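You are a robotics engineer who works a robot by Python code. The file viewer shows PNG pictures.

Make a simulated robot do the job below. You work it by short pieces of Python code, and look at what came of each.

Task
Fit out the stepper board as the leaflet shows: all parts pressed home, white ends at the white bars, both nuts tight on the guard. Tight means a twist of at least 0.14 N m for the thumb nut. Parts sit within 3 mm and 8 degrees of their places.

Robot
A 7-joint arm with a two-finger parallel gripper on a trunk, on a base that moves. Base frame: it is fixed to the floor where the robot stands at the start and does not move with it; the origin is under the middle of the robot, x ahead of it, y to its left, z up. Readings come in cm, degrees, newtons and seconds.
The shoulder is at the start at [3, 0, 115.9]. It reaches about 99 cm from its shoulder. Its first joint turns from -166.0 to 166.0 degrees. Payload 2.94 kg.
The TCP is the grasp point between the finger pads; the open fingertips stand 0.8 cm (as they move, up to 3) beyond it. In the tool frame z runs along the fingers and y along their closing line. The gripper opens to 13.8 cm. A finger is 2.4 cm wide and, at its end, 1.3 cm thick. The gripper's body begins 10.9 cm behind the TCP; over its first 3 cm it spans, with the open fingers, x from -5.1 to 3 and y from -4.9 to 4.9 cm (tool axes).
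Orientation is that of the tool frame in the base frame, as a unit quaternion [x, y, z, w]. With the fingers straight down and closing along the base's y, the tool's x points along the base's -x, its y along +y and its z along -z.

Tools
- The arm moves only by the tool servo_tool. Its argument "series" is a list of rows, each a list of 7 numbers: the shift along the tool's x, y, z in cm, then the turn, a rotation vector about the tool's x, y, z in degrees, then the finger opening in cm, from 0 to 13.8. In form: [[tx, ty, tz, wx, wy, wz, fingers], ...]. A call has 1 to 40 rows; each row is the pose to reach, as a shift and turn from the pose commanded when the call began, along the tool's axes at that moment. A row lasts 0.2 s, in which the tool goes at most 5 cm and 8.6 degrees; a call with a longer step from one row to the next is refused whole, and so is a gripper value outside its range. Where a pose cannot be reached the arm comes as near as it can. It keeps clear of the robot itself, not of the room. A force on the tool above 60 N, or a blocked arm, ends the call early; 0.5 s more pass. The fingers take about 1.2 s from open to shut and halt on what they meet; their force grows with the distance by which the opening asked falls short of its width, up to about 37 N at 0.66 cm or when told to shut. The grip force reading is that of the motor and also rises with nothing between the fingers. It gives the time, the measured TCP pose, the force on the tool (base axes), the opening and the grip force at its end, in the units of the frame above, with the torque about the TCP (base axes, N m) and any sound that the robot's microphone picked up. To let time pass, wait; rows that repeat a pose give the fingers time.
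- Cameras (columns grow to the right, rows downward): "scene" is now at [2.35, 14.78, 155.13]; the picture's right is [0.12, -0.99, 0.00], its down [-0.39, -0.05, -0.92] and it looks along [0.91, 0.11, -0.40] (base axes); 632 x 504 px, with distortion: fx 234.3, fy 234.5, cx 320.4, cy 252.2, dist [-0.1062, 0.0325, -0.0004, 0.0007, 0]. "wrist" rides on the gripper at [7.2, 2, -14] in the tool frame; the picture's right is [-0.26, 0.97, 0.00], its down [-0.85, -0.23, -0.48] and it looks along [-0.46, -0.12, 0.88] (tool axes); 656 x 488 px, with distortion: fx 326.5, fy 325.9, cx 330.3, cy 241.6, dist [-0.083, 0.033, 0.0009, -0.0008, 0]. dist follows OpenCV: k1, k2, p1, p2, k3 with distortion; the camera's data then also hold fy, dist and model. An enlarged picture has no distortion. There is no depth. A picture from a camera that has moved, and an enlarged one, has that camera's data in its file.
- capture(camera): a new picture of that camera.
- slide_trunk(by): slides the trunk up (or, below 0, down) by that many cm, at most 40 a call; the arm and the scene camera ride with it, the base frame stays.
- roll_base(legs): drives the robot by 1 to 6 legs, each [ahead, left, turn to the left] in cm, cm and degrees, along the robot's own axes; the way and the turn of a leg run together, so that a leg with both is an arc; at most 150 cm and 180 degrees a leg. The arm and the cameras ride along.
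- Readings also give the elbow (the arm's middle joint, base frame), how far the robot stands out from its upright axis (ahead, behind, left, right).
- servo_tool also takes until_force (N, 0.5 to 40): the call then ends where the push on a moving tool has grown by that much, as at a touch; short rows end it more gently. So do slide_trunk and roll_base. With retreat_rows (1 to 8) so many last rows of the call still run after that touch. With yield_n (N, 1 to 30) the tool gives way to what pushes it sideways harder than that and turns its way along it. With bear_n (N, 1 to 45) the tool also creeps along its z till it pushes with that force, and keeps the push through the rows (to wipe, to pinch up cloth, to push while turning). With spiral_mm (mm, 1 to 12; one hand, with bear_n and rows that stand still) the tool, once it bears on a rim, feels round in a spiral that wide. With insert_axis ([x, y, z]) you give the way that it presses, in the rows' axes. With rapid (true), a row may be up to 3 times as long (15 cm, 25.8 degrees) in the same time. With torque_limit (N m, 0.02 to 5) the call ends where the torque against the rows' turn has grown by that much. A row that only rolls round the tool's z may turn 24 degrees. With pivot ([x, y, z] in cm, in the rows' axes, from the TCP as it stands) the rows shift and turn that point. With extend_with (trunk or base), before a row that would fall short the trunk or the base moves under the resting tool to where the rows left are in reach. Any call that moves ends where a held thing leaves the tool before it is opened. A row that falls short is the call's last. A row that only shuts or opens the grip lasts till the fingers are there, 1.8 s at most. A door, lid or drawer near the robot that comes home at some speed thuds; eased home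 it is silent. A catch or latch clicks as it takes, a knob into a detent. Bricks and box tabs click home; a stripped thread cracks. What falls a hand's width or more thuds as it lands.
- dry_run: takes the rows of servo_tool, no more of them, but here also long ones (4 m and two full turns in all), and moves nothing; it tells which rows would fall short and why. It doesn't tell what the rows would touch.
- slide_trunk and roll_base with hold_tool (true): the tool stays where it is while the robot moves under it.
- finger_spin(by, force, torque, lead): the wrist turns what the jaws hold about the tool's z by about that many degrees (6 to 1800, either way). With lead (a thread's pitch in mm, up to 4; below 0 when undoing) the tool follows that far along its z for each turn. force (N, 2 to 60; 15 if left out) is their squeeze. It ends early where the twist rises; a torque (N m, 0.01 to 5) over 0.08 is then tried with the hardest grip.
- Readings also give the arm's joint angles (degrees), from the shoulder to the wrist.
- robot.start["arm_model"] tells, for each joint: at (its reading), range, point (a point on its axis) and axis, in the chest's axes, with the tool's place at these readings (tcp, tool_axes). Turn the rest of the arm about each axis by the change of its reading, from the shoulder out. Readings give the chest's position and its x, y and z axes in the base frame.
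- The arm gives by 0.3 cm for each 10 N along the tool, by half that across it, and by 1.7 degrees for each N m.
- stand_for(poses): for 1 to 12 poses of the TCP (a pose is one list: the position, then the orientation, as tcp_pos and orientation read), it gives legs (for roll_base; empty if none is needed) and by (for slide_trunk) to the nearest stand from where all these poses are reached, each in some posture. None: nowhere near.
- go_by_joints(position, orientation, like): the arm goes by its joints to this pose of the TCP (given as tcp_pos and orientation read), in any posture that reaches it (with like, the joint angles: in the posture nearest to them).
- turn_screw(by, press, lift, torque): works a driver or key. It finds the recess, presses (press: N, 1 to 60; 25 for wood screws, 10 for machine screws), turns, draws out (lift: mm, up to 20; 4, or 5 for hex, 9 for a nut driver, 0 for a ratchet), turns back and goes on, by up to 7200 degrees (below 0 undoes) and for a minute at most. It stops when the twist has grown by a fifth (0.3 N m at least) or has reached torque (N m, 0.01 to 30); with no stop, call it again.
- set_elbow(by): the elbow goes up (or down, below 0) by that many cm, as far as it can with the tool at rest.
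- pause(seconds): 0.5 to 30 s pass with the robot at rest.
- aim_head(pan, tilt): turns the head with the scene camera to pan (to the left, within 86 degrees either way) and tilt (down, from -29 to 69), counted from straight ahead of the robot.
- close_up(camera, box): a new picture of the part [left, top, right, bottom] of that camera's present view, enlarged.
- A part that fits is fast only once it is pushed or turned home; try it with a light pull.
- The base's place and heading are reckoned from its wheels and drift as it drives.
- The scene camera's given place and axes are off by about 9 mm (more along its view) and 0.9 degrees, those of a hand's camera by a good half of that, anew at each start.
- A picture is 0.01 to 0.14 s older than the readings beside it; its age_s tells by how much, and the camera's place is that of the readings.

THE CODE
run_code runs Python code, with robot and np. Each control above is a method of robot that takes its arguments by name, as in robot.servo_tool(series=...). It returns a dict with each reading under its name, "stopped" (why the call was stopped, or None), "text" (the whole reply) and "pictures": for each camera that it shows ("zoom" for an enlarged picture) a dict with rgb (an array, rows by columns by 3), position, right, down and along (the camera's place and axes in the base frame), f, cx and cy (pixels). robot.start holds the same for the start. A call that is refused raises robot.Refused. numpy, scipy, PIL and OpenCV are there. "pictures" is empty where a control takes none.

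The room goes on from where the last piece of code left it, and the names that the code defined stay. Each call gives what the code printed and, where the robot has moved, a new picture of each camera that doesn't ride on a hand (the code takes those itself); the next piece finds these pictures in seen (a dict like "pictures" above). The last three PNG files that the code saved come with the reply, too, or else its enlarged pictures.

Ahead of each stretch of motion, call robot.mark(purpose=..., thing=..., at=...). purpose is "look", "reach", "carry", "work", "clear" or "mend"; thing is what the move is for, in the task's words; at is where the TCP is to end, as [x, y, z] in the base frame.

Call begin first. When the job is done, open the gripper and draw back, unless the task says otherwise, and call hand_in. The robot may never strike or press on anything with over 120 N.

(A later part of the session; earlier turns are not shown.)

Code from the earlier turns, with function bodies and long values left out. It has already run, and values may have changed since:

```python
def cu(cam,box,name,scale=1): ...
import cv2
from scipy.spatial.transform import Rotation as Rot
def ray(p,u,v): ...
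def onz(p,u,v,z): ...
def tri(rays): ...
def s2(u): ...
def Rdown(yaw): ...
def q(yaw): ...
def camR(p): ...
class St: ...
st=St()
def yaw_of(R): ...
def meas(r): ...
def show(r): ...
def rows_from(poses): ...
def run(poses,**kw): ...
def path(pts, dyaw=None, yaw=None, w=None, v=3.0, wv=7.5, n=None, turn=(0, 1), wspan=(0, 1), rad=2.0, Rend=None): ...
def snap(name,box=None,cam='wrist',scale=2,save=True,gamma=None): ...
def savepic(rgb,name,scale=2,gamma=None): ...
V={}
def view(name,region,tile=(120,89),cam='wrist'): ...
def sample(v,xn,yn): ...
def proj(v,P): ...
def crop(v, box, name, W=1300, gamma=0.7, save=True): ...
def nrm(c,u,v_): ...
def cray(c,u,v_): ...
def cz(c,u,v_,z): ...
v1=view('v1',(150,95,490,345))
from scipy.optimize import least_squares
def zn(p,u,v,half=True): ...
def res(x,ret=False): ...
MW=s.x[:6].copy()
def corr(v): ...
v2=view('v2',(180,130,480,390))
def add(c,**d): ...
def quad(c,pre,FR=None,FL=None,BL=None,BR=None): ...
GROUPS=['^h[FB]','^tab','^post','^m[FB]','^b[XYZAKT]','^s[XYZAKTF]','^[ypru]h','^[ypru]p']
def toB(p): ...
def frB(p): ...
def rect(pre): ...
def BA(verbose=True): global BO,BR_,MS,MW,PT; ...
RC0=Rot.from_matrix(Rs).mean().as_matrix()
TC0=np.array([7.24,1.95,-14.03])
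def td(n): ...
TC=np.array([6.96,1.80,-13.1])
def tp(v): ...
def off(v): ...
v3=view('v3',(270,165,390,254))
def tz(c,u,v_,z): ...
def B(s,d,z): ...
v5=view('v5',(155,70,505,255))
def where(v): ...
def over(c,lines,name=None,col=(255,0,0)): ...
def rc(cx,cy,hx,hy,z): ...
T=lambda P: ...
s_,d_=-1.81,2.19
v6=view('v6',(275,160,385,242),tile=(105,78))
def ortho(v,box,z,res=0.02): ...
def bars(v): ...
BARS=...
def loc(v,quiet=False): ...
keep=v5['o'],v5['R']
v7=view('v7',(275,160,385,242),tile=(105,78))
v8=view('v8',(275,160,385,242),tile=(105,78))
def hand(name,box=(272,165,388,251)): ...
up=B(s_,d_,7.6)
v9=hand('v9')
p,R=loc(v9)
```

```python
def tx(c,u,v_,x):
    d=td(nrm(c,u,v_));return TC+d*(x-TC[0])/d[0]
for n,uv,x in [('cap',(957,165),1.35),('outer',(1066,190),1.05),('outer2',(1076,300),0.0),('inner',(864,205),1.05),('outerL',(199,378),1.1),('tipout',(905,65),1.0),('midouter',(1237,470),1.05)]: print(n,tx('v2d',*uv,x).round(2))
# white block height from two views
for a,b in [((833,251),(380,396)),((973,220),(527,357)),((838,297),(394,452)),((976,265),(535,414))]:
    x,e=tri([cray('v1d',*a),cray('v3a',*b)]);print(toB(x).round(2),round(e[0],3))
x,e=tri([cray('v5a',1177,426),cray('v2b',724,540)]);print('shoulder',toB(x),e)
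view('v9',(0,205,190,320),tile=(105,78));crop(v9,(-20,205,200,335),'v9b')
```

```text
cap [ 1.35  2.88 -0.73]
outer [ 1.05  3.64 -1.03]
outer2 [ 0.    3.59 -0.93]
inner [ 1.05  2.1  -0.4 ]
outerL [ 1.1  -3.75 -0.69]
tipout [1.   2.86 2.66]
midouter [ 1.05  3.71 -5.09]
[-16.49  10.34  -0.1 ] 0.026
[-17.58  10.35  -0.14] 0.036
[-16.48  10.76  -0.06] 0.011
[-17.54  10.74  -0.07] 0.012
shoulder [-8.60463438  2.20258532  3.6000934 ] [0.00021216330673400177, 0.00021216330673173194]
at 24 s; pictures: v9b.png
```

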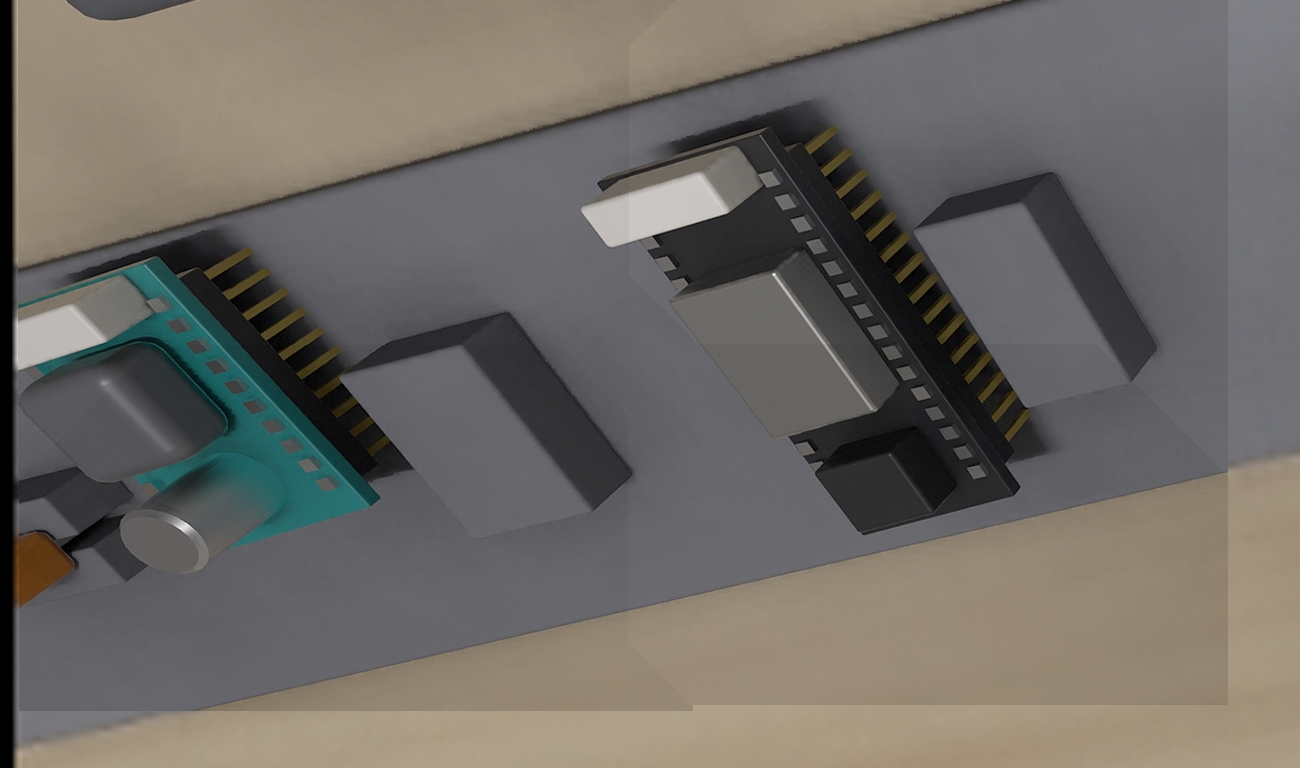

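```python
YB=np.degrees(np.arctan2(BR_[1,0],BR_[0,0]))+270-0.2
OF=off(v9)
print([tz('v9a',*uv,1.78)[:2].round(3) for uv in [(290,340),(482,291),(525,460),(343,506)]])
g=B(-6.98,11.13,3.0)
robot.mark(purpose="reach",thing="red driver",at=g.tolist())
y0=yaw_of(st.R)
poses=[(st.p*0.5+g*0.5,st.R,3.0),(g,Rdown(y0-4),3.0)]+[(g,Rdown(y0+(YB-90-y0)*f),3.0) for f in (0.15,0.33,0.53,0.73,0.88,0.97,1.0)]
r=run(poses)
v10=hand('v10');p,R=loc(v10)
crop(v10,(272,165,388,251),'v10a',W=800)
over('v10a',[T(rc(0,0,0.7,0.7,toB(p)[2]-0.636))])
savepic(v10['full']['rgb'],'a',1.5)
```

```text
[array([ 0.873, -0.735]), array([0.876, 0.691]), array([-0.511,  0.664]), array([-0.526, -0.741])]
t 26.7 p [65.97 -6.26 89.86] yaw 132.10 z [ 0.001 -0.003 -1.   ] err [-0.1   0.03  0.07] F [0.1, 0.1, -0.3] T [0.01, 0.0, 0.03] w 2.98 ff 0.2 stop None
   j [-30.0, 37.1, -17.7, 107.4, 17.1, 38.1, 50.1] el [41.8, -8.22, 142.67] ch [17.21, -19.19, 115.8] ["joints allow a turn about the tool's z of: [160.0, -280.0]"]
loc: too few bars {'K': (np.float64(-7.435722786139343), np.float64(-3.42477423871194), np.float64(1.0408014571948998))}
tool in B [-6.777 10.733  2.981] yaw-YB -90.22 z in B [ 0.0032 -0.002  -1.    ] off [ 0.066  0.3   -0.131]
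at 27 s; pictures: scene, v10a.png, a.png
```

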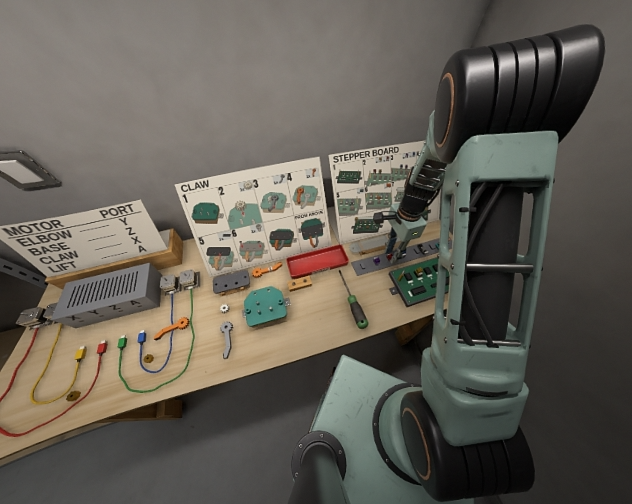

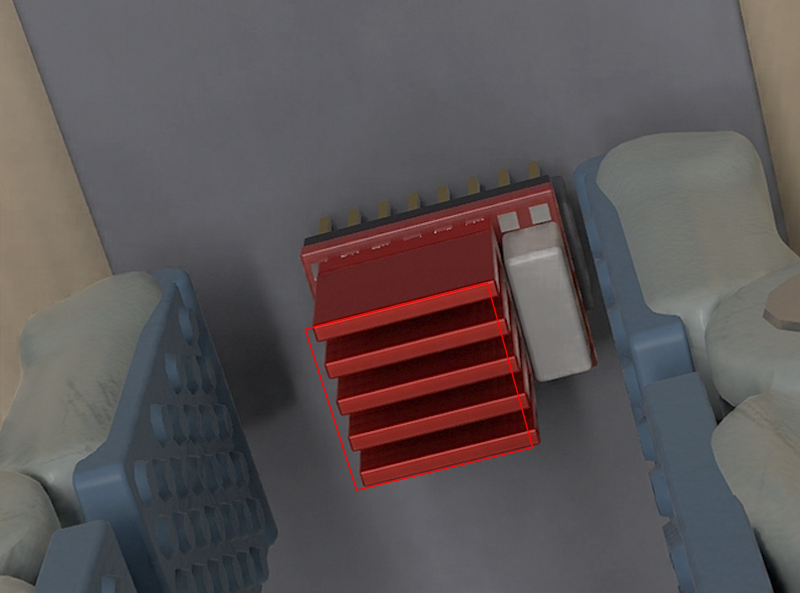

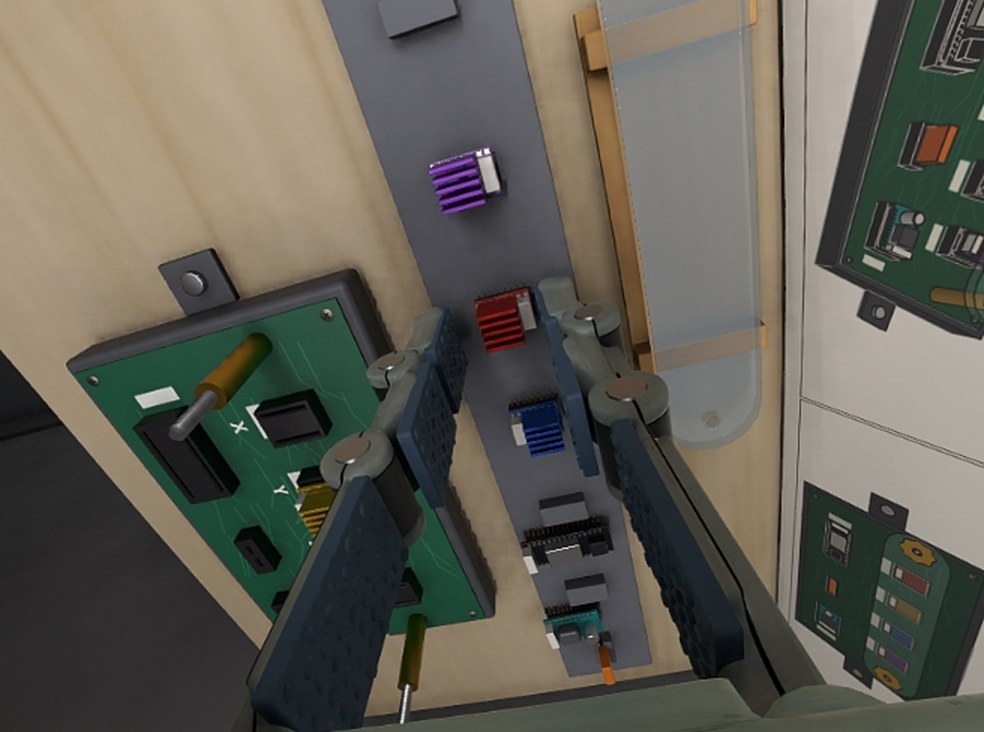

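```python
view('v10',(40,160,250,320));view('v10',(330,250,445,470),tile=(115,86));view('v10',(230,400,350,488));view('v10',(420,230,530,312),tile=(110,82))
crop(v10,(20,140,280,360),'v10b',W=1100);crop(v10,(235,245,510,490),'v10c',W=1300)
```

```text
at 27 s; pictures: v10b.png, v10c.png
```

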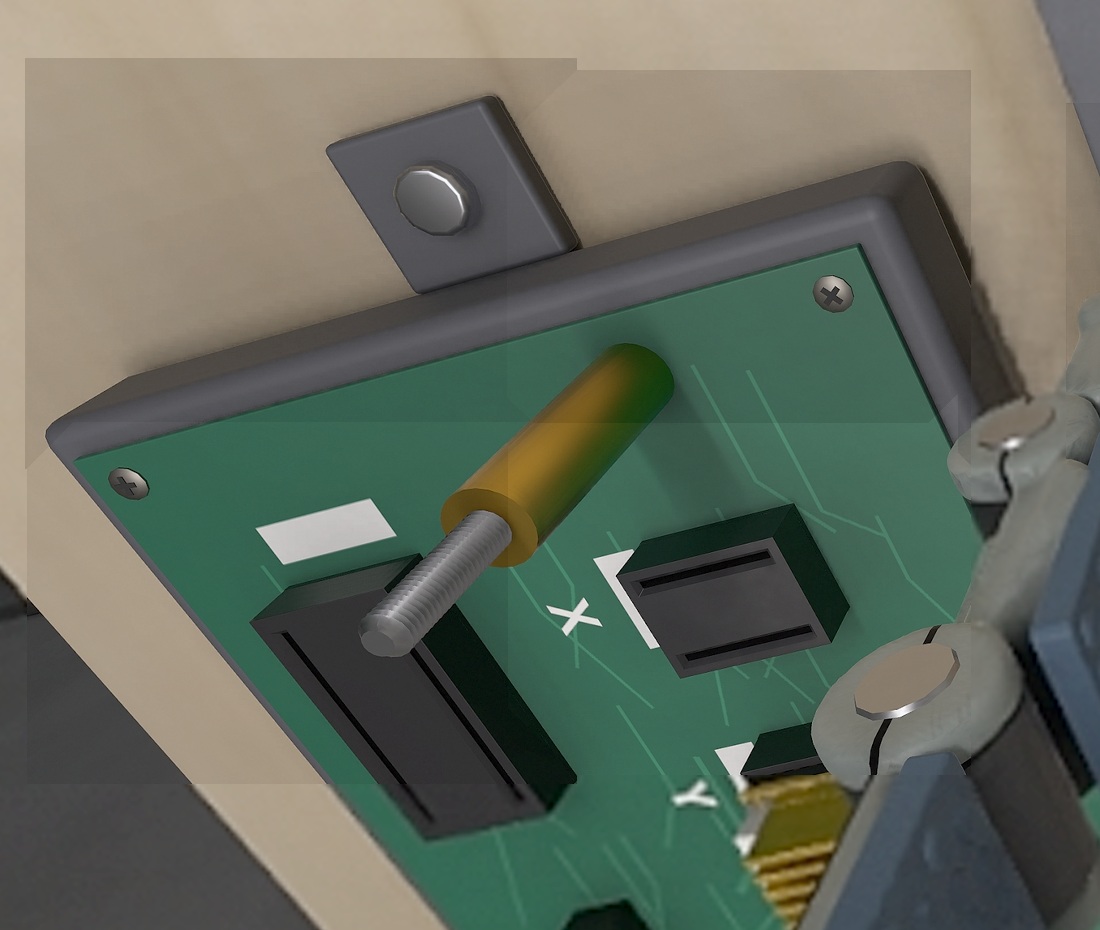

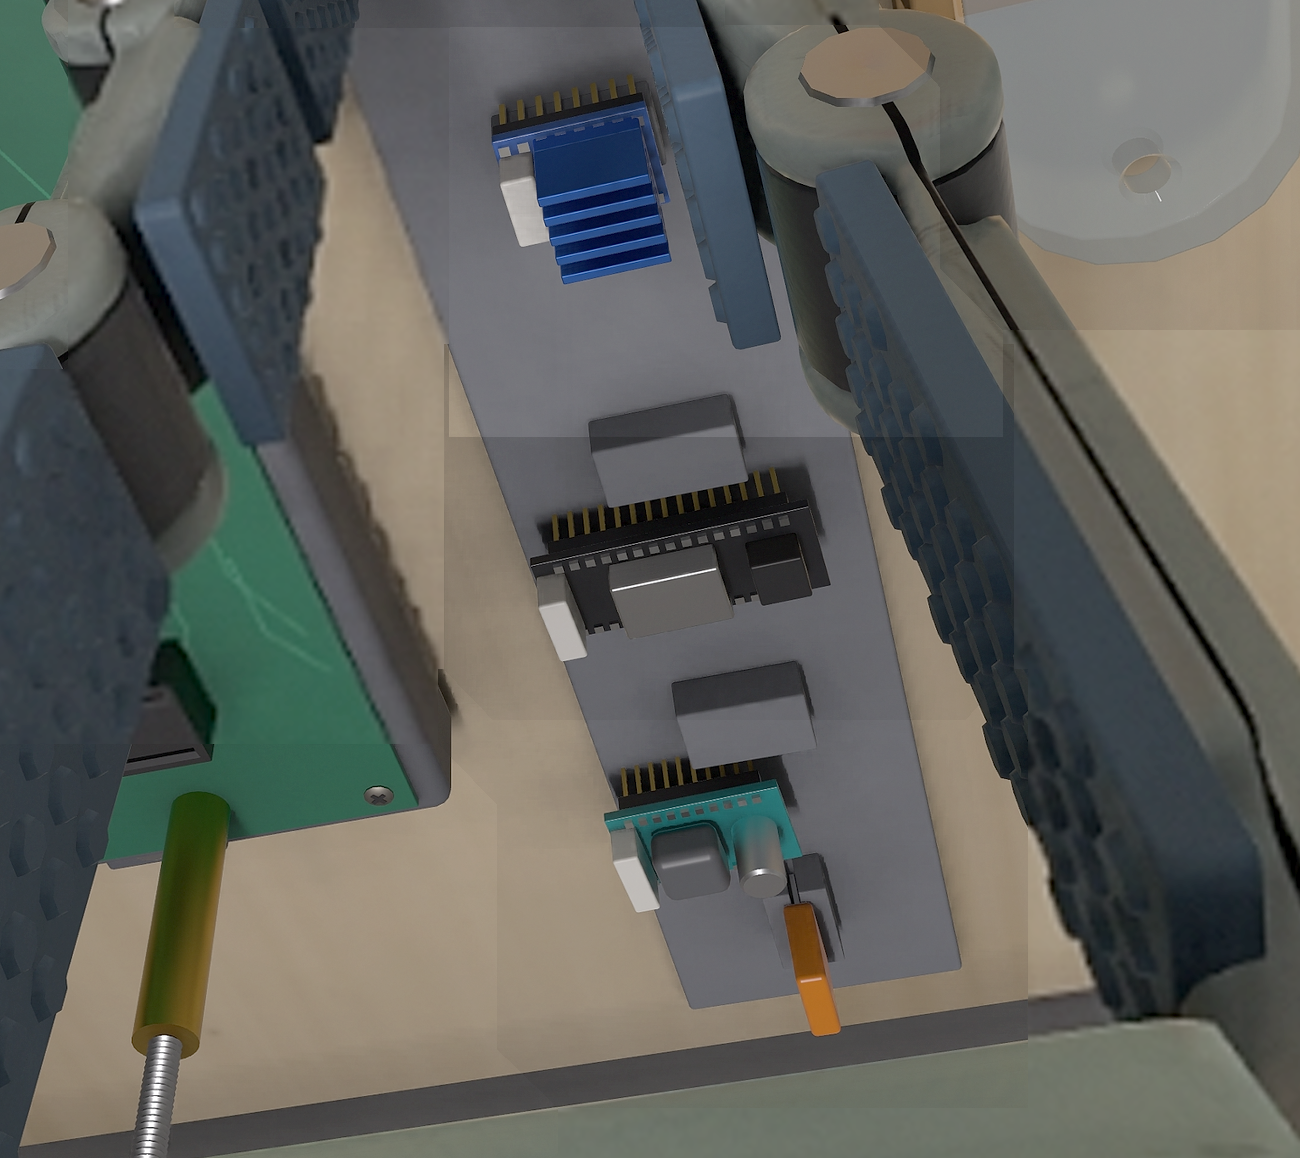

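```python
quad('v10b','bK',FL=(256,529),BL=(370,499),BR=(396,535),FR=(283,564));quad('v10b','sX',FL=(617,575),BL=(774,537),BR=(832,642),FR=(681,678))
quad('v10b','bX',FL=(594,559),FR=(650,649));quad('v10b','sK',FL=(250,622),FR=(427,840),BR=(549,813));add('v10b',hFL=(126,486),hBL=(832,295),postL=(378,641))
quad('v10a','rh',FL=(313,328),BL=(493,281),BR=(540,442),FR=(363,486));quad('v9a','rh',(290,340),(482,291),(525,460),(343,506))
quad('v10c','uh',FL=(537,196),BL=(648,173),BR=(671,262),FR=(562,283));add('v10c',hBR=(378,797),mFR=(692,1009),mBR=(961,968))
# black (k) and teal (t) module boards
quad('v10c','kp',FL=(531,564),BL=(809,506),BR=(830,584));quad('v9b','kp',FL=(756,132),BL=(1010,496),FR=(598,185));quad('v2c','kp',FL=(222,259),BL=(383,457))
quad('v10c','tp',FL=(605,820),BL=(778,787),BR=(801,857));quad('v9b','tp',FL=(147,260),BL=(370,506))
GROUPS[-1]='^[yprukt]p'
BA()
for v in (v3,v5,v9,v10): where(v)
for pre in 'rh uh ph kp tp sX sK'.split(): rect(pre)
print('TC from MW',TC0+RC0@MW[:3])
r=run([(st.p,st.R,0.0)])
v11=hand('v11');v11['o'],v11['R']=v10['o'],v10['R'];p,R=tp(v11)
crop(v11,(272,165,388,251),'v11a',W=800)
over('v11a',[T(rc(0,0,0.7,0.7,toB(p)[2]-0.636))])
```

```text
outlier v5 sXFR 3.8
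  outlier v10 sKBR 3.8
cost 125.4 344 MW [-0.02 -0.07  0.81] [-0.18 -0.35  0.12] MS [ 0.25  0.73 -1.35] [0.47 0.61 0.22]
   v1 [-0.03 -0.02 -0.14] [-0.07 -0.03 -0.11]
   v2 [ 0.06 -0.02  0.03] [-0.   -0.07  0.08]
   sv4 [ 0.   -0.01  0.  ] [-0.02 -0.01 -0.01]
   v3 [ 0.02  0.03 -0.03] [-0.02  0.05 -0.04]
   v5 [-0.01  0.02  0.01] [ 0.02  0.01 -0.01]
   v10 [0.01 0.03 0.04] [ 0.1  -0.08  0.04]
   v9 [-0.02  0.02 -0.04] [-0.08 -0.02  0.02]
board [ 62.43 -18.93  87.07] -47.81
tool in B [-16.995  11.309   2.381] yaw-YB 0.03 z in B [ 0.0051  0.0002 -1.    ] off [ 0.128  0.046 -0.243]
tool in B [-1.777  2.311  5.659] yaw-YB 0.04 z in B [ 0.0048  0.0032 -1.    ] off [ 0.057 -0.014 -0.243]
tool in B [-7.01  11.322  2.331] yaw-YB 0.15 z in B [ 0.0055  0.0048 -1.    ] off [ 0.11  -0.012 -0.201]
tool in B [-6.965 11.047  2.966] yaw-YB -90.25 z in B [ 0.0033 -0.0018 -1.    ] off [ 0.135  0.062 -0.25 ]
rh {'FR': [-6.28, 10.42], 'FL': [-7.68, 10.42], 'BL': [-7.68, 11.79], 'BR': [-6.28, 11.81]} c [-6.981 11.109  0.644]
uh {'FR': [-1.28, 10.8], 'FL': [-2.69, 10.81], 'BL': [-2.69, 12.2], 'BR': [-1.27, 12.21]} c [-1.983 11.505  0.644]
ph {'FR': [-11.3, 10.41], 'FL': [-12.67, 10.41], 'BL': [-12.67, 11.79], 'BR': [-11.29, 11.79]} c [-11.982  11.101   0.643]
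kp {'FR': [7.01, 8.9], 'FL': [5.22, 8.79], 'BL': [5.11, 13.2], 'BR': [6.87, 13.25]} c [ 6.051 11.036 -0.762]
tp {'FL': [11.8, 8.48], 'BL': [11.69, 11.59], 'BR': [13.8, 11.64]} c [12.431 10.572 -0.761]
sX {'FR': [-4.49, 1.07], 'FL': [-6.3, 1.07], 'BL': [-6.29, 3.35], 'BR': [-4.51, 3.36]} c [-5.397  2.213  0.824]
sK {'FR': [-2.71, -4.12], 'FL': [-6.96, -4.11], 'BL': [-6.94, -2.04], 'BR': [-2.68, -2.05]} c [-4.822 -3.081  0.83 ]
TC from MW [  6.93148098   1.84602349 -13.28253345]
t 27.4 p [65.95 -6.23 89.86] yaw 132.10 z [ 0.  0. -1.] err [-0.12  0.06  0.07] F [-0.5, -0.8, -0.1] T [-0.03, -0.02, 0.0] w 1.4 ff 37.3 stop None
   j [-29.9, 37.0, -17.6, 107.4, 17.1, 38.1, 50.1] el [41.8, -8.22, 142.67] ch [17.22, -19.21, 115.8] ['mean force: [-0.09, -0.01, -0.21]', "joints allow a turn about the tool's z of: [160.0, -280.0]"]
at 27 s; pictures: scene, v11a.png
```

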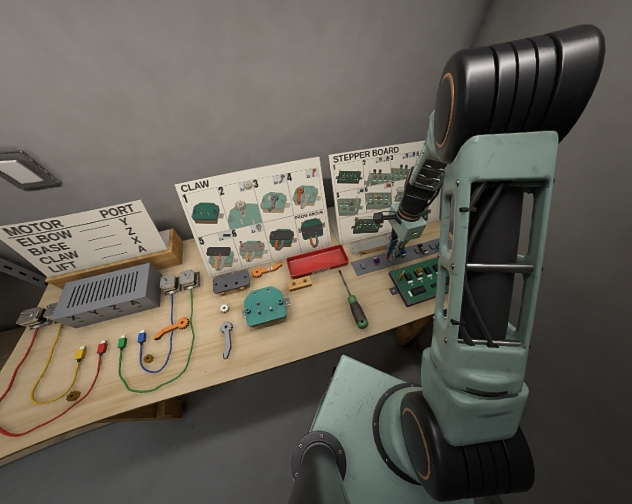

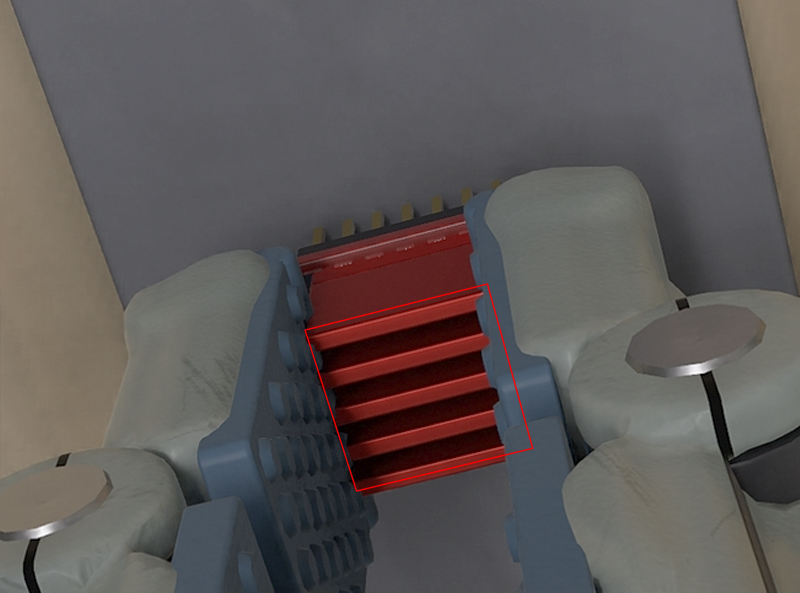

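```python
print([tz('v10a',*uv,4.67)[:2].round(3) for uv in [(325,216),(533,164)]],[tz('v11a',*uv,4.67)[:2].round(3) for uv in [(318,229),(466,189)]])
RC=RC0@Rot.from_rotvec(MW[3:]).as_matrix();TC=np.array([6.95,1.82,-13.1])
for v in (v3,v5,v9,v10): where(v)
print([tz('v11a',*uv,4.67)[:2].round(3) for uv in [(318,229),(466,189)]])
YB=np.degrees(np.arctan2(BR_[1,0],BR_[0,0]))+270-0.1
OF=off(v5)*0.5+off(v10)*0.5
a=st.p+[0,0,5.3]
robot.mark(purpose="carry",thing="red driver",at=B(-5.4,2.41,4.9).tolist())
pts=[a,B(-5.4,2.41,8.3),B(-5.4,2.41,6.2)]
try:
    r=run(path(pts,yaw=YB+90,dyaw=180,v=2.0,wv=14,turn=(0.15,0.8),rad=2))
except robot.Refused as e:
    print('refused',e)
    r=run(path(pts,yaw=YB+90,dyaw=180,v=2.0,wv=8,turn=(0.15,0.8),rad=2))
v12=hand('v12');p,R=loc(v12)
crop(v12,(272,165,388,251),'v12a',W=800)
savepic(v12['full']['rgb'],'a',1.5)
```

```text
[array([ 0.694, -0.622]), array([0.677, 1.162])] [array([ 0.599, -0.71 ]), array([0.613, 0.574])]
tool in B [-17.     11.291   2.373] yaw-YB 0.11 z in B [ 0.0039 -0.0007 -1.    ] off [ 0.145  0.054 -0.236]
tool in B [-1.782  2.293  5.651] yaw-YB 0.12 z in B [ 0.0036  0.0023 -1.    ] off [ 0.074 -0.006 -0.235]
tool in B [-7.015 11.304  2.323] yaw-YB 0.23 z in B [ 0.0043  0.004  -1.    ] off [ 0.127 -0.004 -0.193]
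tool in B [-6.983 11.052  2.958] yaw-YB -90.17 z in B [ 0.0025 -0.0006 -1.    ] off [ 0.144  0.045 -0.243]
[array([ 0.575, -0.722]), array([0.588, 0.563])]
refused row 3 steps farther than a row can; nothing moved
t 33.5 p [ 60.56 -13.14  93.18] yaw 312.10 z [ 0.003  0.001 -1.   ] err [-0.14  0.15  0.15] F [-0.1, 0.3, 0.5] T [-0.02, 0.0, 0.01] w 1.4 ff 37.0 stop None
   j [9.8, 25.9, 21.3, 120.9, -15.6, 35.6, -109.6] el [38.94, -21.02, 146.59] ch [17.22, -19.21, 115.76] ["joints allow a turn about the tool's z of: [350.0, -100.0]"]
v12 YZK cost 6.0 [-0.07  0.07 -0.02] tool in B [-5.474  2.359  6.154] yaw-YB 89.91 z in B [ 0.001   0.0043 -1.    ] off [ 0.197 -0.001 -0.193]
at 33 s; pictures: scene, v12a.png, a.png
```

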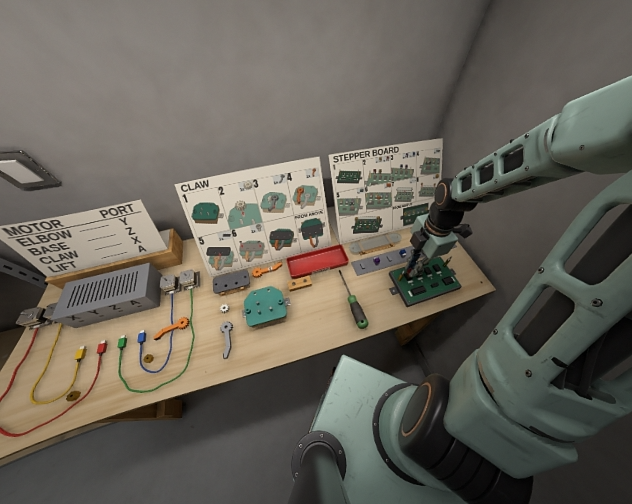

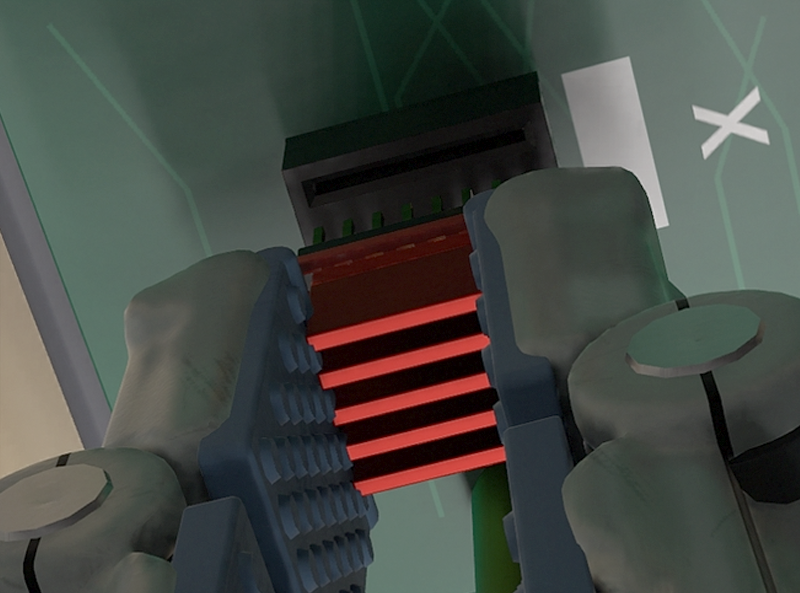

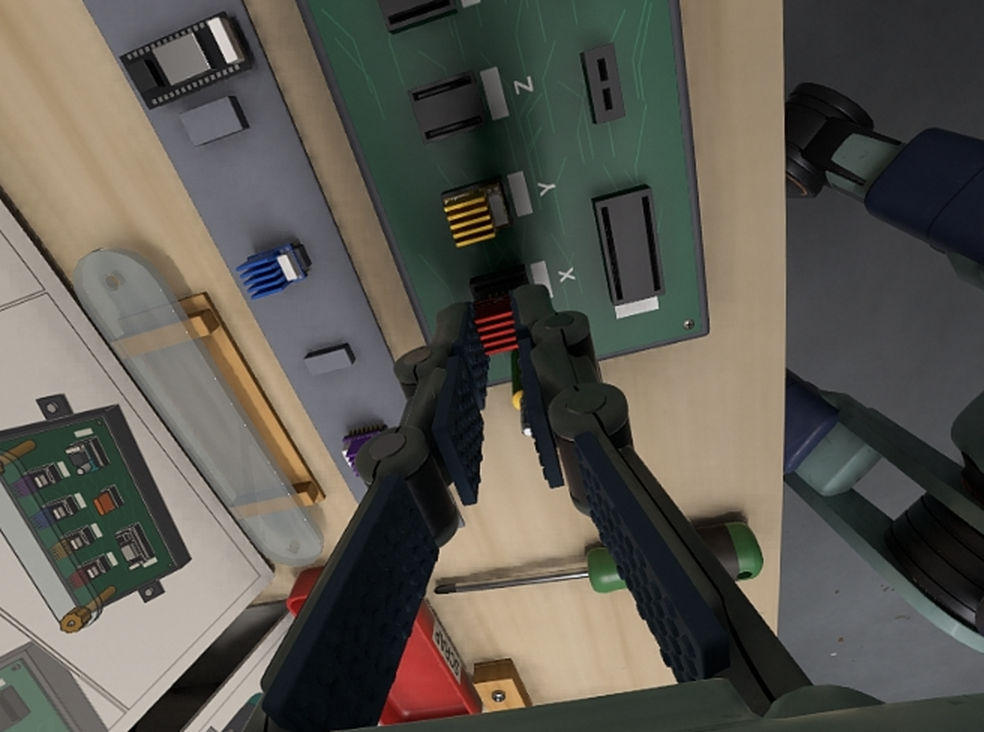

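```python
print(toB(cz('v12a',283,169,BO[2]+0.83)),toB(cz('v12a',542,101,BO[2]+0.83)))
view('v12',(70,0,180,100),tile=(110,82));view('v12',(365,15,475,215),tile=(110,82));view('v12',(40,155,150,237),tile=(110,82));view('v12',(130,305,240,387),tile=(110,82))
def fz(r):
    return (r.get('mean force') or r['wrist_force'])[2]
def insert(thing,s,d,zs,name,over_=0.85,pull=0.13,lim=5):
    robot.mark(purpose="work",thing=thing,at=B(s,d,zs).tolist())
    r=run([(B(s,d,zs+h),st.R,0) for h in (1.05,0.8,0.62,0.45,0.3)],until_force=10)
    if r['stopped'] or fz(r)>lim: print('NOT ENTERED');return False
    r=run([(B(s,d,zs+h),st.R,0) for h in (0.05,-0.2,-0.45,-0.7,-over_,-over_)],until_force=36)
    v=hand(name);loc(v)
    if r['stopped'] or 'snap' not in r['text']: print('NO SNAP');return False
    z=toB(tp(v)[0])[2]
    r=run([(B(s,d,z+h),st.R,0) for h in (-0.4,-0.05,pull,pull,pull)])
    v=hand(name+'p');loc(v)
    return True
OF=off(v12)
s_,d_=-5.335,2.37
ok=insert("red driver",s_,d_,4.86,'v13')
v=hand('v14');p,R=loc(v);crop(v,(272,165,388,251),'a',W=800)
crop(v12,(50,-20,190,100),'v12b',W=1000)
```

```text
[-4.52515212  3.33099082  0.83      ] [-4.52931927  1.04665936  0.83      ]
t 34.8 p [ 60.64 -13.32  92.29] yaw 312.10 z [ 0.003  0.001 -1.   ] err [-0.16  0.07  0.25] F [-0.9, 0.2, 5.5] T [-0.02, 0.03, 0.01] w 1.4 ff 36.6 stop None
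   j [9.5, 27.1, 20.7, 120.8, -16.4, 34.6, -109.2] el [39.49, -21.4, 146.41] ch [17.19, -19.21, 115.78] ["joints allow a turn about the tool's z of: [350.0, -100.0]"]
NOT ENTERED
v14 YZ cost 1.3 [-0.07 -0.12 -0.07] tool in B [-5.26   2.361  5.375] yaw-YB 89.82 z in B [ 0.0002  0.0042 -1.    ] off [ 0.153  0.061 -0.408]
at 35 s; pictures: scene, a.png, v12b.png
```

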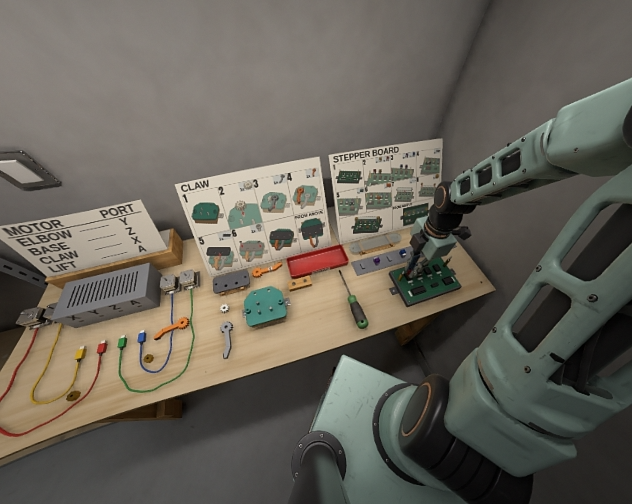

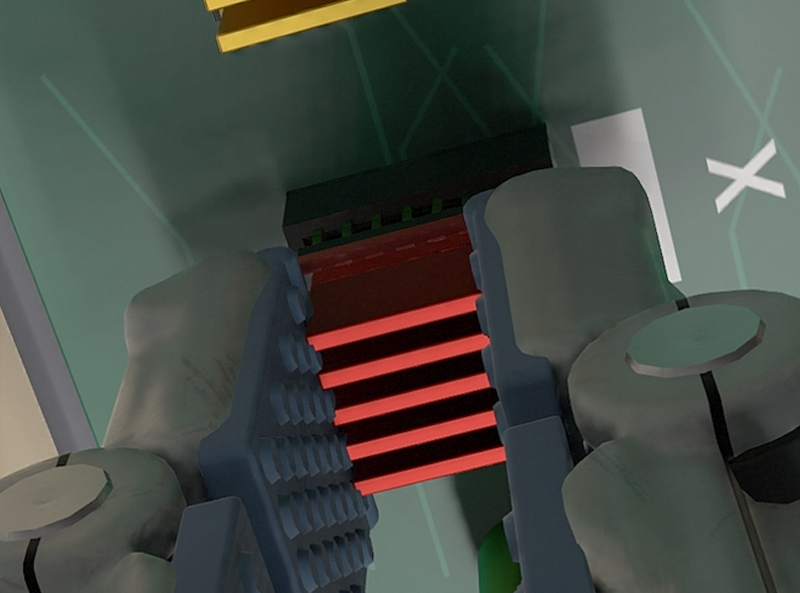

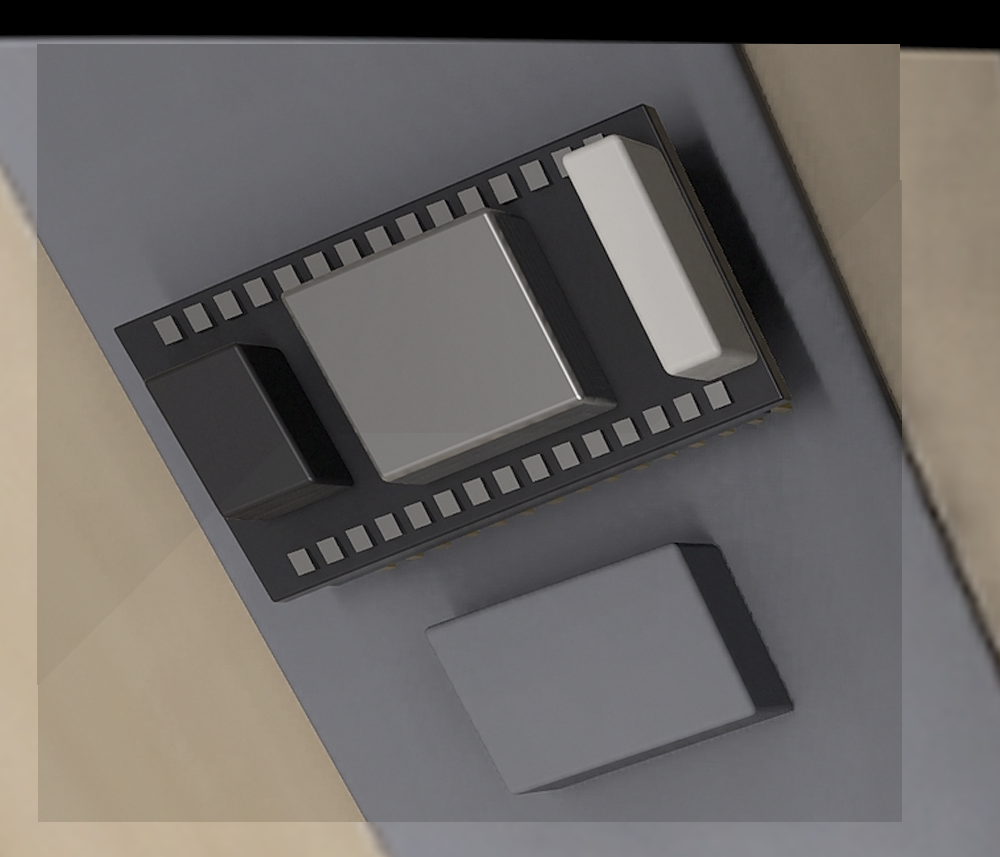

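```python
v=view('v14z',(308,183,348,213),tile=(40,30));v['o'],v['R']=V['v14']['o'],V['v14']['R']
crop(v,(308,180,352,210),'v14z',W=1100,gamma=0.45)
over('v14z',[frB(rc(-5.4,2.215,0.9,1.145,0.83)),frB(rc(-5.4,2.215,0.9,1.145,0.0))],name='b')
view('v14',(280,20,470,225));crop(V['v14'],(250,10,490,230),'v14b',W=1000)
```

```text
at 35 s; pictures: v14z.png, b.png, v14b.png
```

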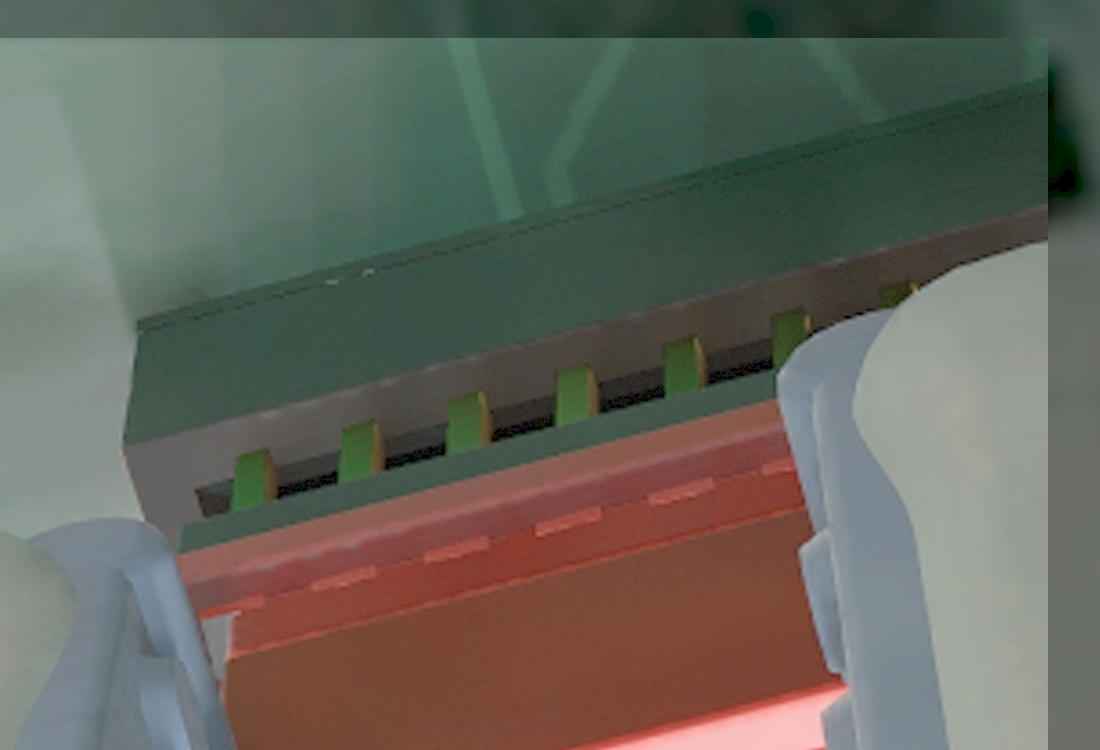

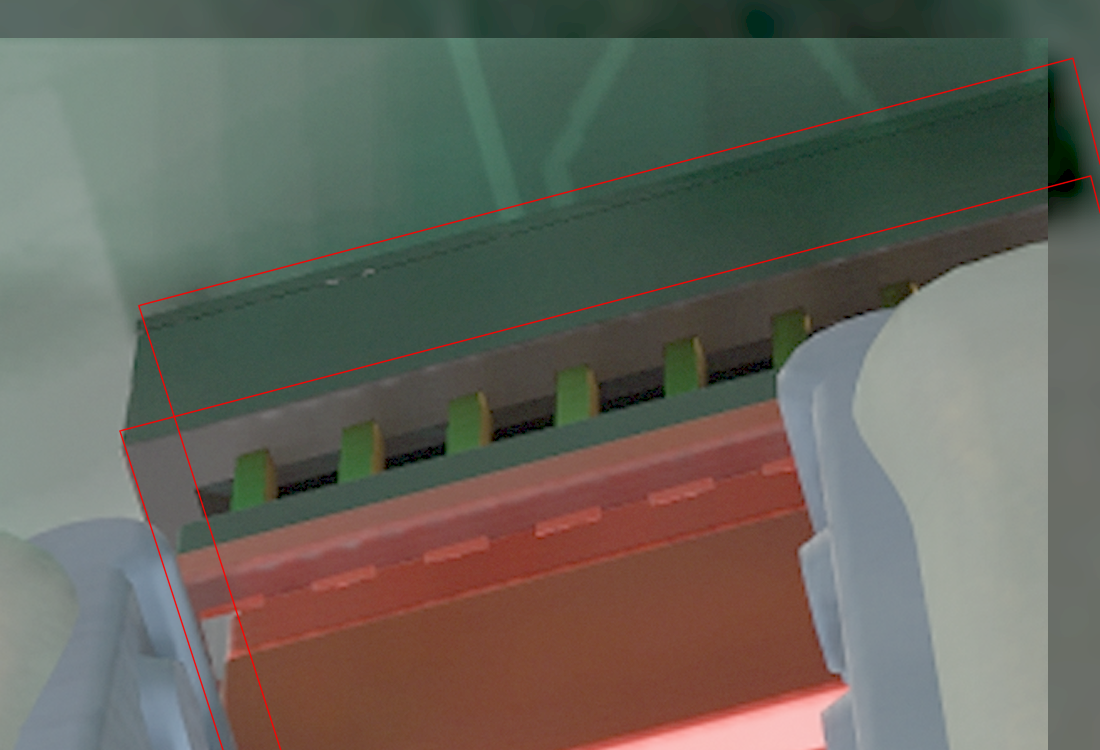

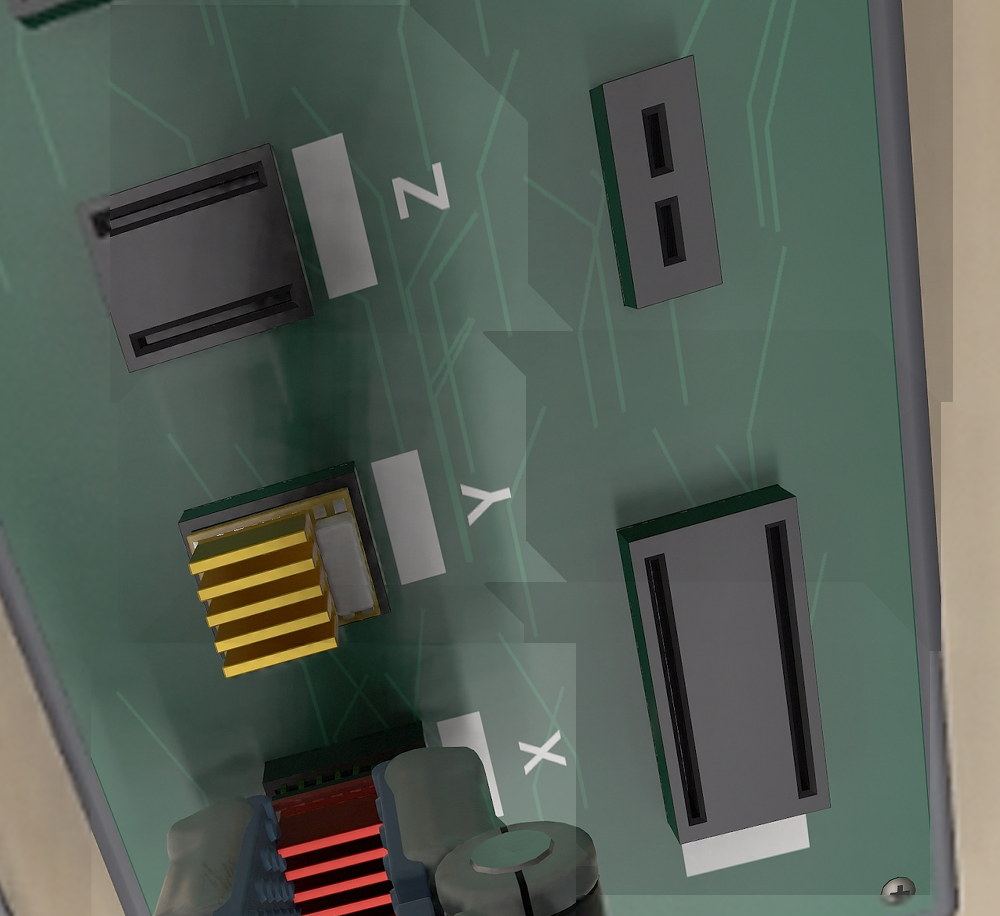

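```python
zz=BO[2]+0.83
print([toB(cz('v14z',*uv,zz))[:2].round(3) for uv in [(125,445),(1048,207),(254,452),(790,312)]])
s2_,d2_=s_-0.135,d_+0.02
robot.mark(purpose="mend",thing="red driver",at=B(s2_,d2_,5.1).tolist())
r=run([(B(s_,d_,5.42),st.R,0),(B(s2_,d2_,5.5),st.R,0),(B(s2_,d2_,5.42),st.R,0),(B(s2_,d2_,5.25),st.R,0),(B(s2_,d2_,5.1),st.R,0)],until_force=10)
def pins(name,box=(305,180,353,216),W=900):
    v=view(name,box,tile=(box[2]-box[0],box[3]-box[1]));loc(v);crop(v,box,name+'z',W=W,gamma=0.45);return v
v=pins('v15')
```

```text
[array([-4.537,  3.358]), array([-4.547,  1.18 ]), array([-4.632,  3.078]), array([-4.633,  1.805])]
t 36.2 p [ 60.63 -13.2   92.12] yaw 312.10 z [ 0.002 -0.001 -1.   ] err [-0.09  0.07  0.14] F [0.1, 0.9, -1.0] T [-0.01, -0.01, 0.04] w 1.4 ff 36.7 stop None
   j [9.2, 27.3, 20.7, 121.0, -16.5, 34.3, -108.9] el [39.58, -21.63, 146.24] ch [17.23, -19.21, 115.76] ["joints allow a turn about the tool's z of: [350.0, -100.0]"]
v15 YZK cost 5.6 [-0.07 -0.02 -0.02] tool in B [-5.428  2.385  5.128] yaw-YB 89.93 z in B [ 0.0012  0.004  -1.    ] off [ 0.172  0.034 -0.221]
at 36 s; pictures: scene, v15z.png
```

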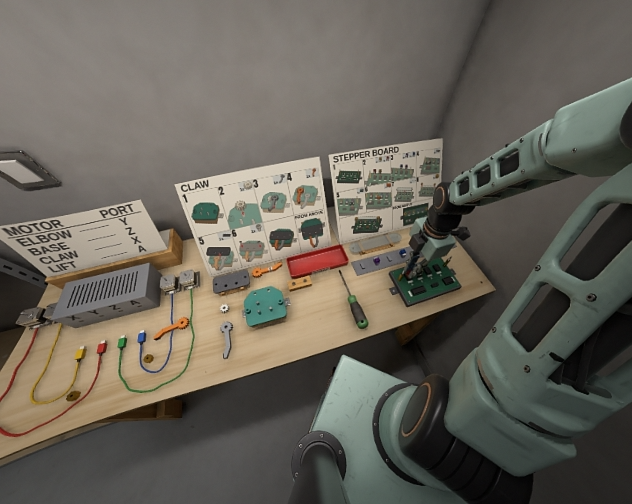

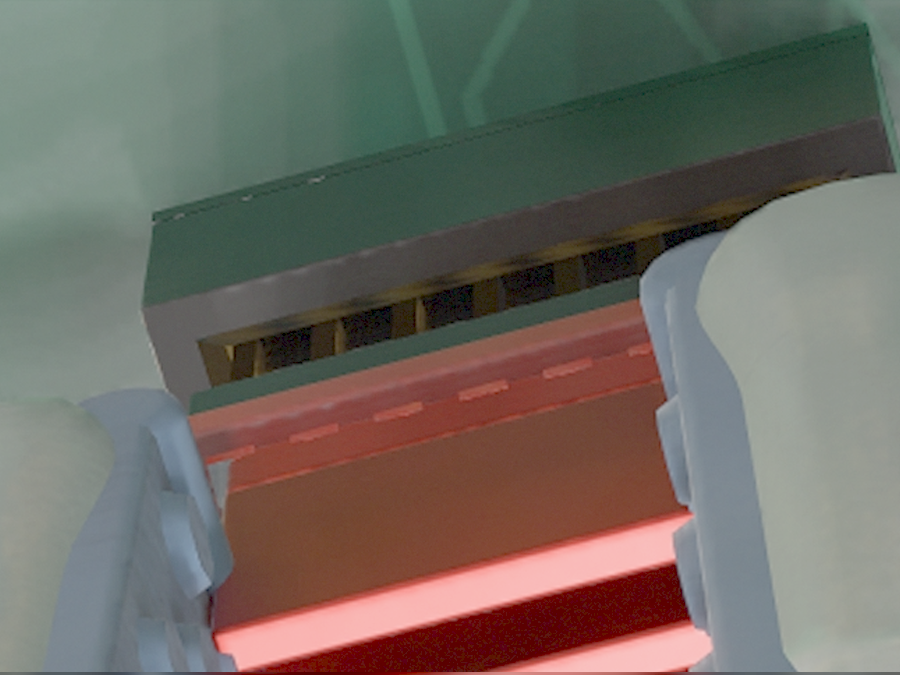

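```python
def press(thing,s,d,zs,name,over_=0.85,pull=0.12):
    robot.mark(purpose="work",thing=thing,at=B(s,d,zs).tolist())
    r=run([(B(s,d,zs+h),st.R,0) for h in (0.05,-0.2,-0.45,-0.7,-over_,-over_)],until_force=36)
    v=hand(name);loc(v)
    if r['stopped'] or 'snap' not in r['text']: print('NO SNAP');return False
    z=zs-over_+fz(r)*0.037
    print('zero-force height',round(z,2),'seen',(toB(tp(v)[0])[2]).round(2))
    z=toB(tp(v)[0])[2]*0.5+z*0.5
    r=run([(B(s,d,z+h),st.R,0) for h in (-0.4,-0.05,pull,pull,pull)])
    v=pins(name+'p')
    return True
s_,d_=s2_,d2_
ok=press("red driver",s_,d_,4.8,'v16')
```

```text
t 37.6 p [ 60.7  -13.18  91.73] yaw 312.10 z [ 0.001 -0.003 -1.   ] err [-0.02  0.09  0.9 ] F [-2.1, -1.0, 20.1] T [-0.09, 0.12, -0.03] w 1.4 ff 36.8 stop None
   j [8.8, 28.0, 20.3, 120.8, -17.0, 33.8, -108.4] el [39.71, -21.06, 146.35] ch [17.16, -19.42, 115.84] ["joints allow a turn about the tool's z of: [350.0, -100.0]", 'heard: snap']
v16 YZK cost 5.2 [ 0.04 -0.04  0.05] tool in B [-5.403  2.385  4.753] yaw-YB 89.93 z in B [ 0.0006  0.0027 -1.    ] off [ 0.155  0.052 -0.996]
zero-force height 4.69 seen 4.75
t 38.7 p [ 60.7  -13.19  91.73] yaw 312.10 z [ 0.002 -0.001 -1.   ] err [-0.02  0.08  0.01] F [0.3, 1.1, -2.3] T [0.01, -0.05, -0.01] w 1.4 ff 37.0 stop None
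   j [9.0, 27.7, 20.5, 121.1, -16.9, 33.8, -108.5] el [39.86, -21.2, 146.37] ch [17.32, -19.3, 115.86] ['mean force: [0.06, 0.18, -2.48]', "joints allow a turn about the tool's z of: [350.0, -100.0]"]
v16p YZ cost 0.6 [ 0.05 -0.04  0.08] tool in B [-5.392  2.406  4.779] yaw-YB 89.75 z in B [-0.0008  0.0027 -1.    ] off [ 0.133  0.046 -0.129]
at 39 s; pictures: scene, v16pz.png
```

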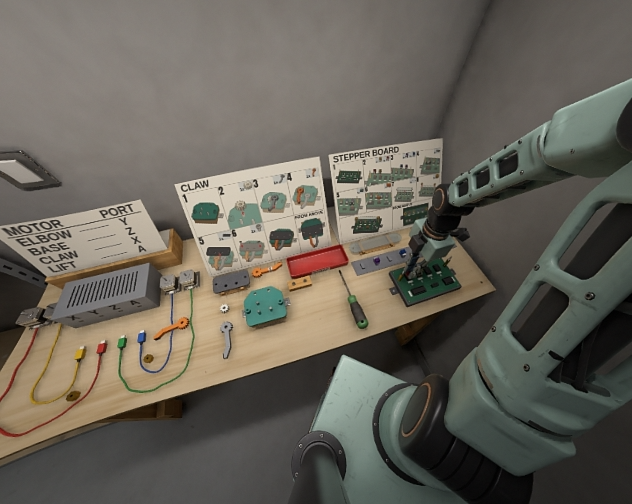

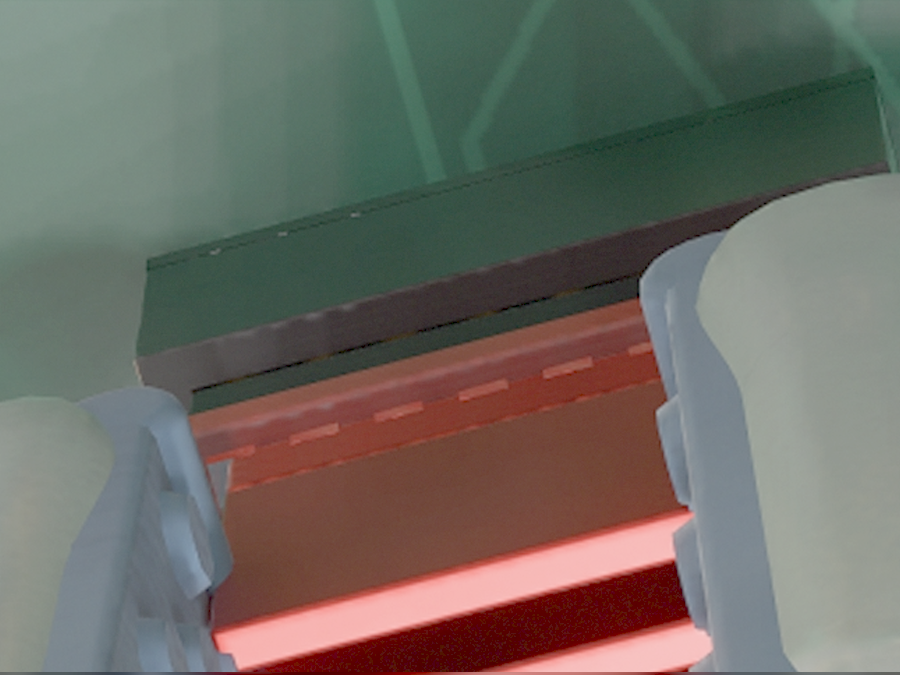

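```python
robot.mark(purpose="clear",thing="red driver",at=B(s_,d_,7).tolist())
r=run([(st.p,st.R,2.8)])
up=B(s_,d_,7.4)
OF=off(v3)*0.3+off(v10)*0.3+off(V['v15'])*0.4
g=B(-11.99,11.11,2.98)
robot.mark(purpose="reach",thing="purple driver",at=g.tolist())
r=run(path([up,B(-5.7,7.8,7.3),B(-11.99,11.11,6.0),g],v=2.5,rad=1.3))
v17=hand('v17');p,R=loc(v17)
crop(v17,(272,165,388,251),'v17a',W=800)
over('v17a',[T(rc(0,0,0.7,0.7,toB(p)[2]-0.64))])
savepic(v17['full']['rgb'],'a',1.5)
```

```text
t 39.5 p [ 60.49 -13.1   91.84] yaw 312.10 z [ 0.003  0.001 -1.   ] err [-0.23  0.17  0.12] F [-0.4, 0.4, -0.2] T [0.02, 0.01, 0.02] w 2.79 ff 0.0 stop None
   j [9.1, 27.6, 20.6, 121.0, -16.8, 33.9, -108.6] el [39.74, -21.24, 146.14] ch [17.3, -19.31, 115.88] ['mean force: [-0.26, -0.3, -1.25]', "joints allow a turn about the tool's z of: [350.0, -100.0]"]
t 41.7 p [62.7  -2.43 89.97] yaw 312.10 z [ 0.002 -0.001 -1.   ] err [-0.06  0.11  0.15] F [0.6, -0.2, -0.5] T [0.03, 0.02, 0.01] w 2.79 ff 0.0 stop None
   j [-5.3, 35.3, 20.2, 111.5, -19.6, 36.4, -93.9] el [43.35, -16.08, 143.54] ch [17.31, -19.31, 115.88] ["joints allow a turn about the tool's z of: [330.0, -110.0]"]
loc: too few bars {'K': (np.float64(-7.601221864951802), np.float64(-3.065680600214366), np.float64(1.019672131147541))}
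tool in B [-12.008  11.027   2.866] yaw-YB 89.72 z in B [ 0.0013  0.0019 -1.    ] off [ 0.229  0.085 -0.118]
at 42 s; pictures: scene, v17a.png, a.png
```

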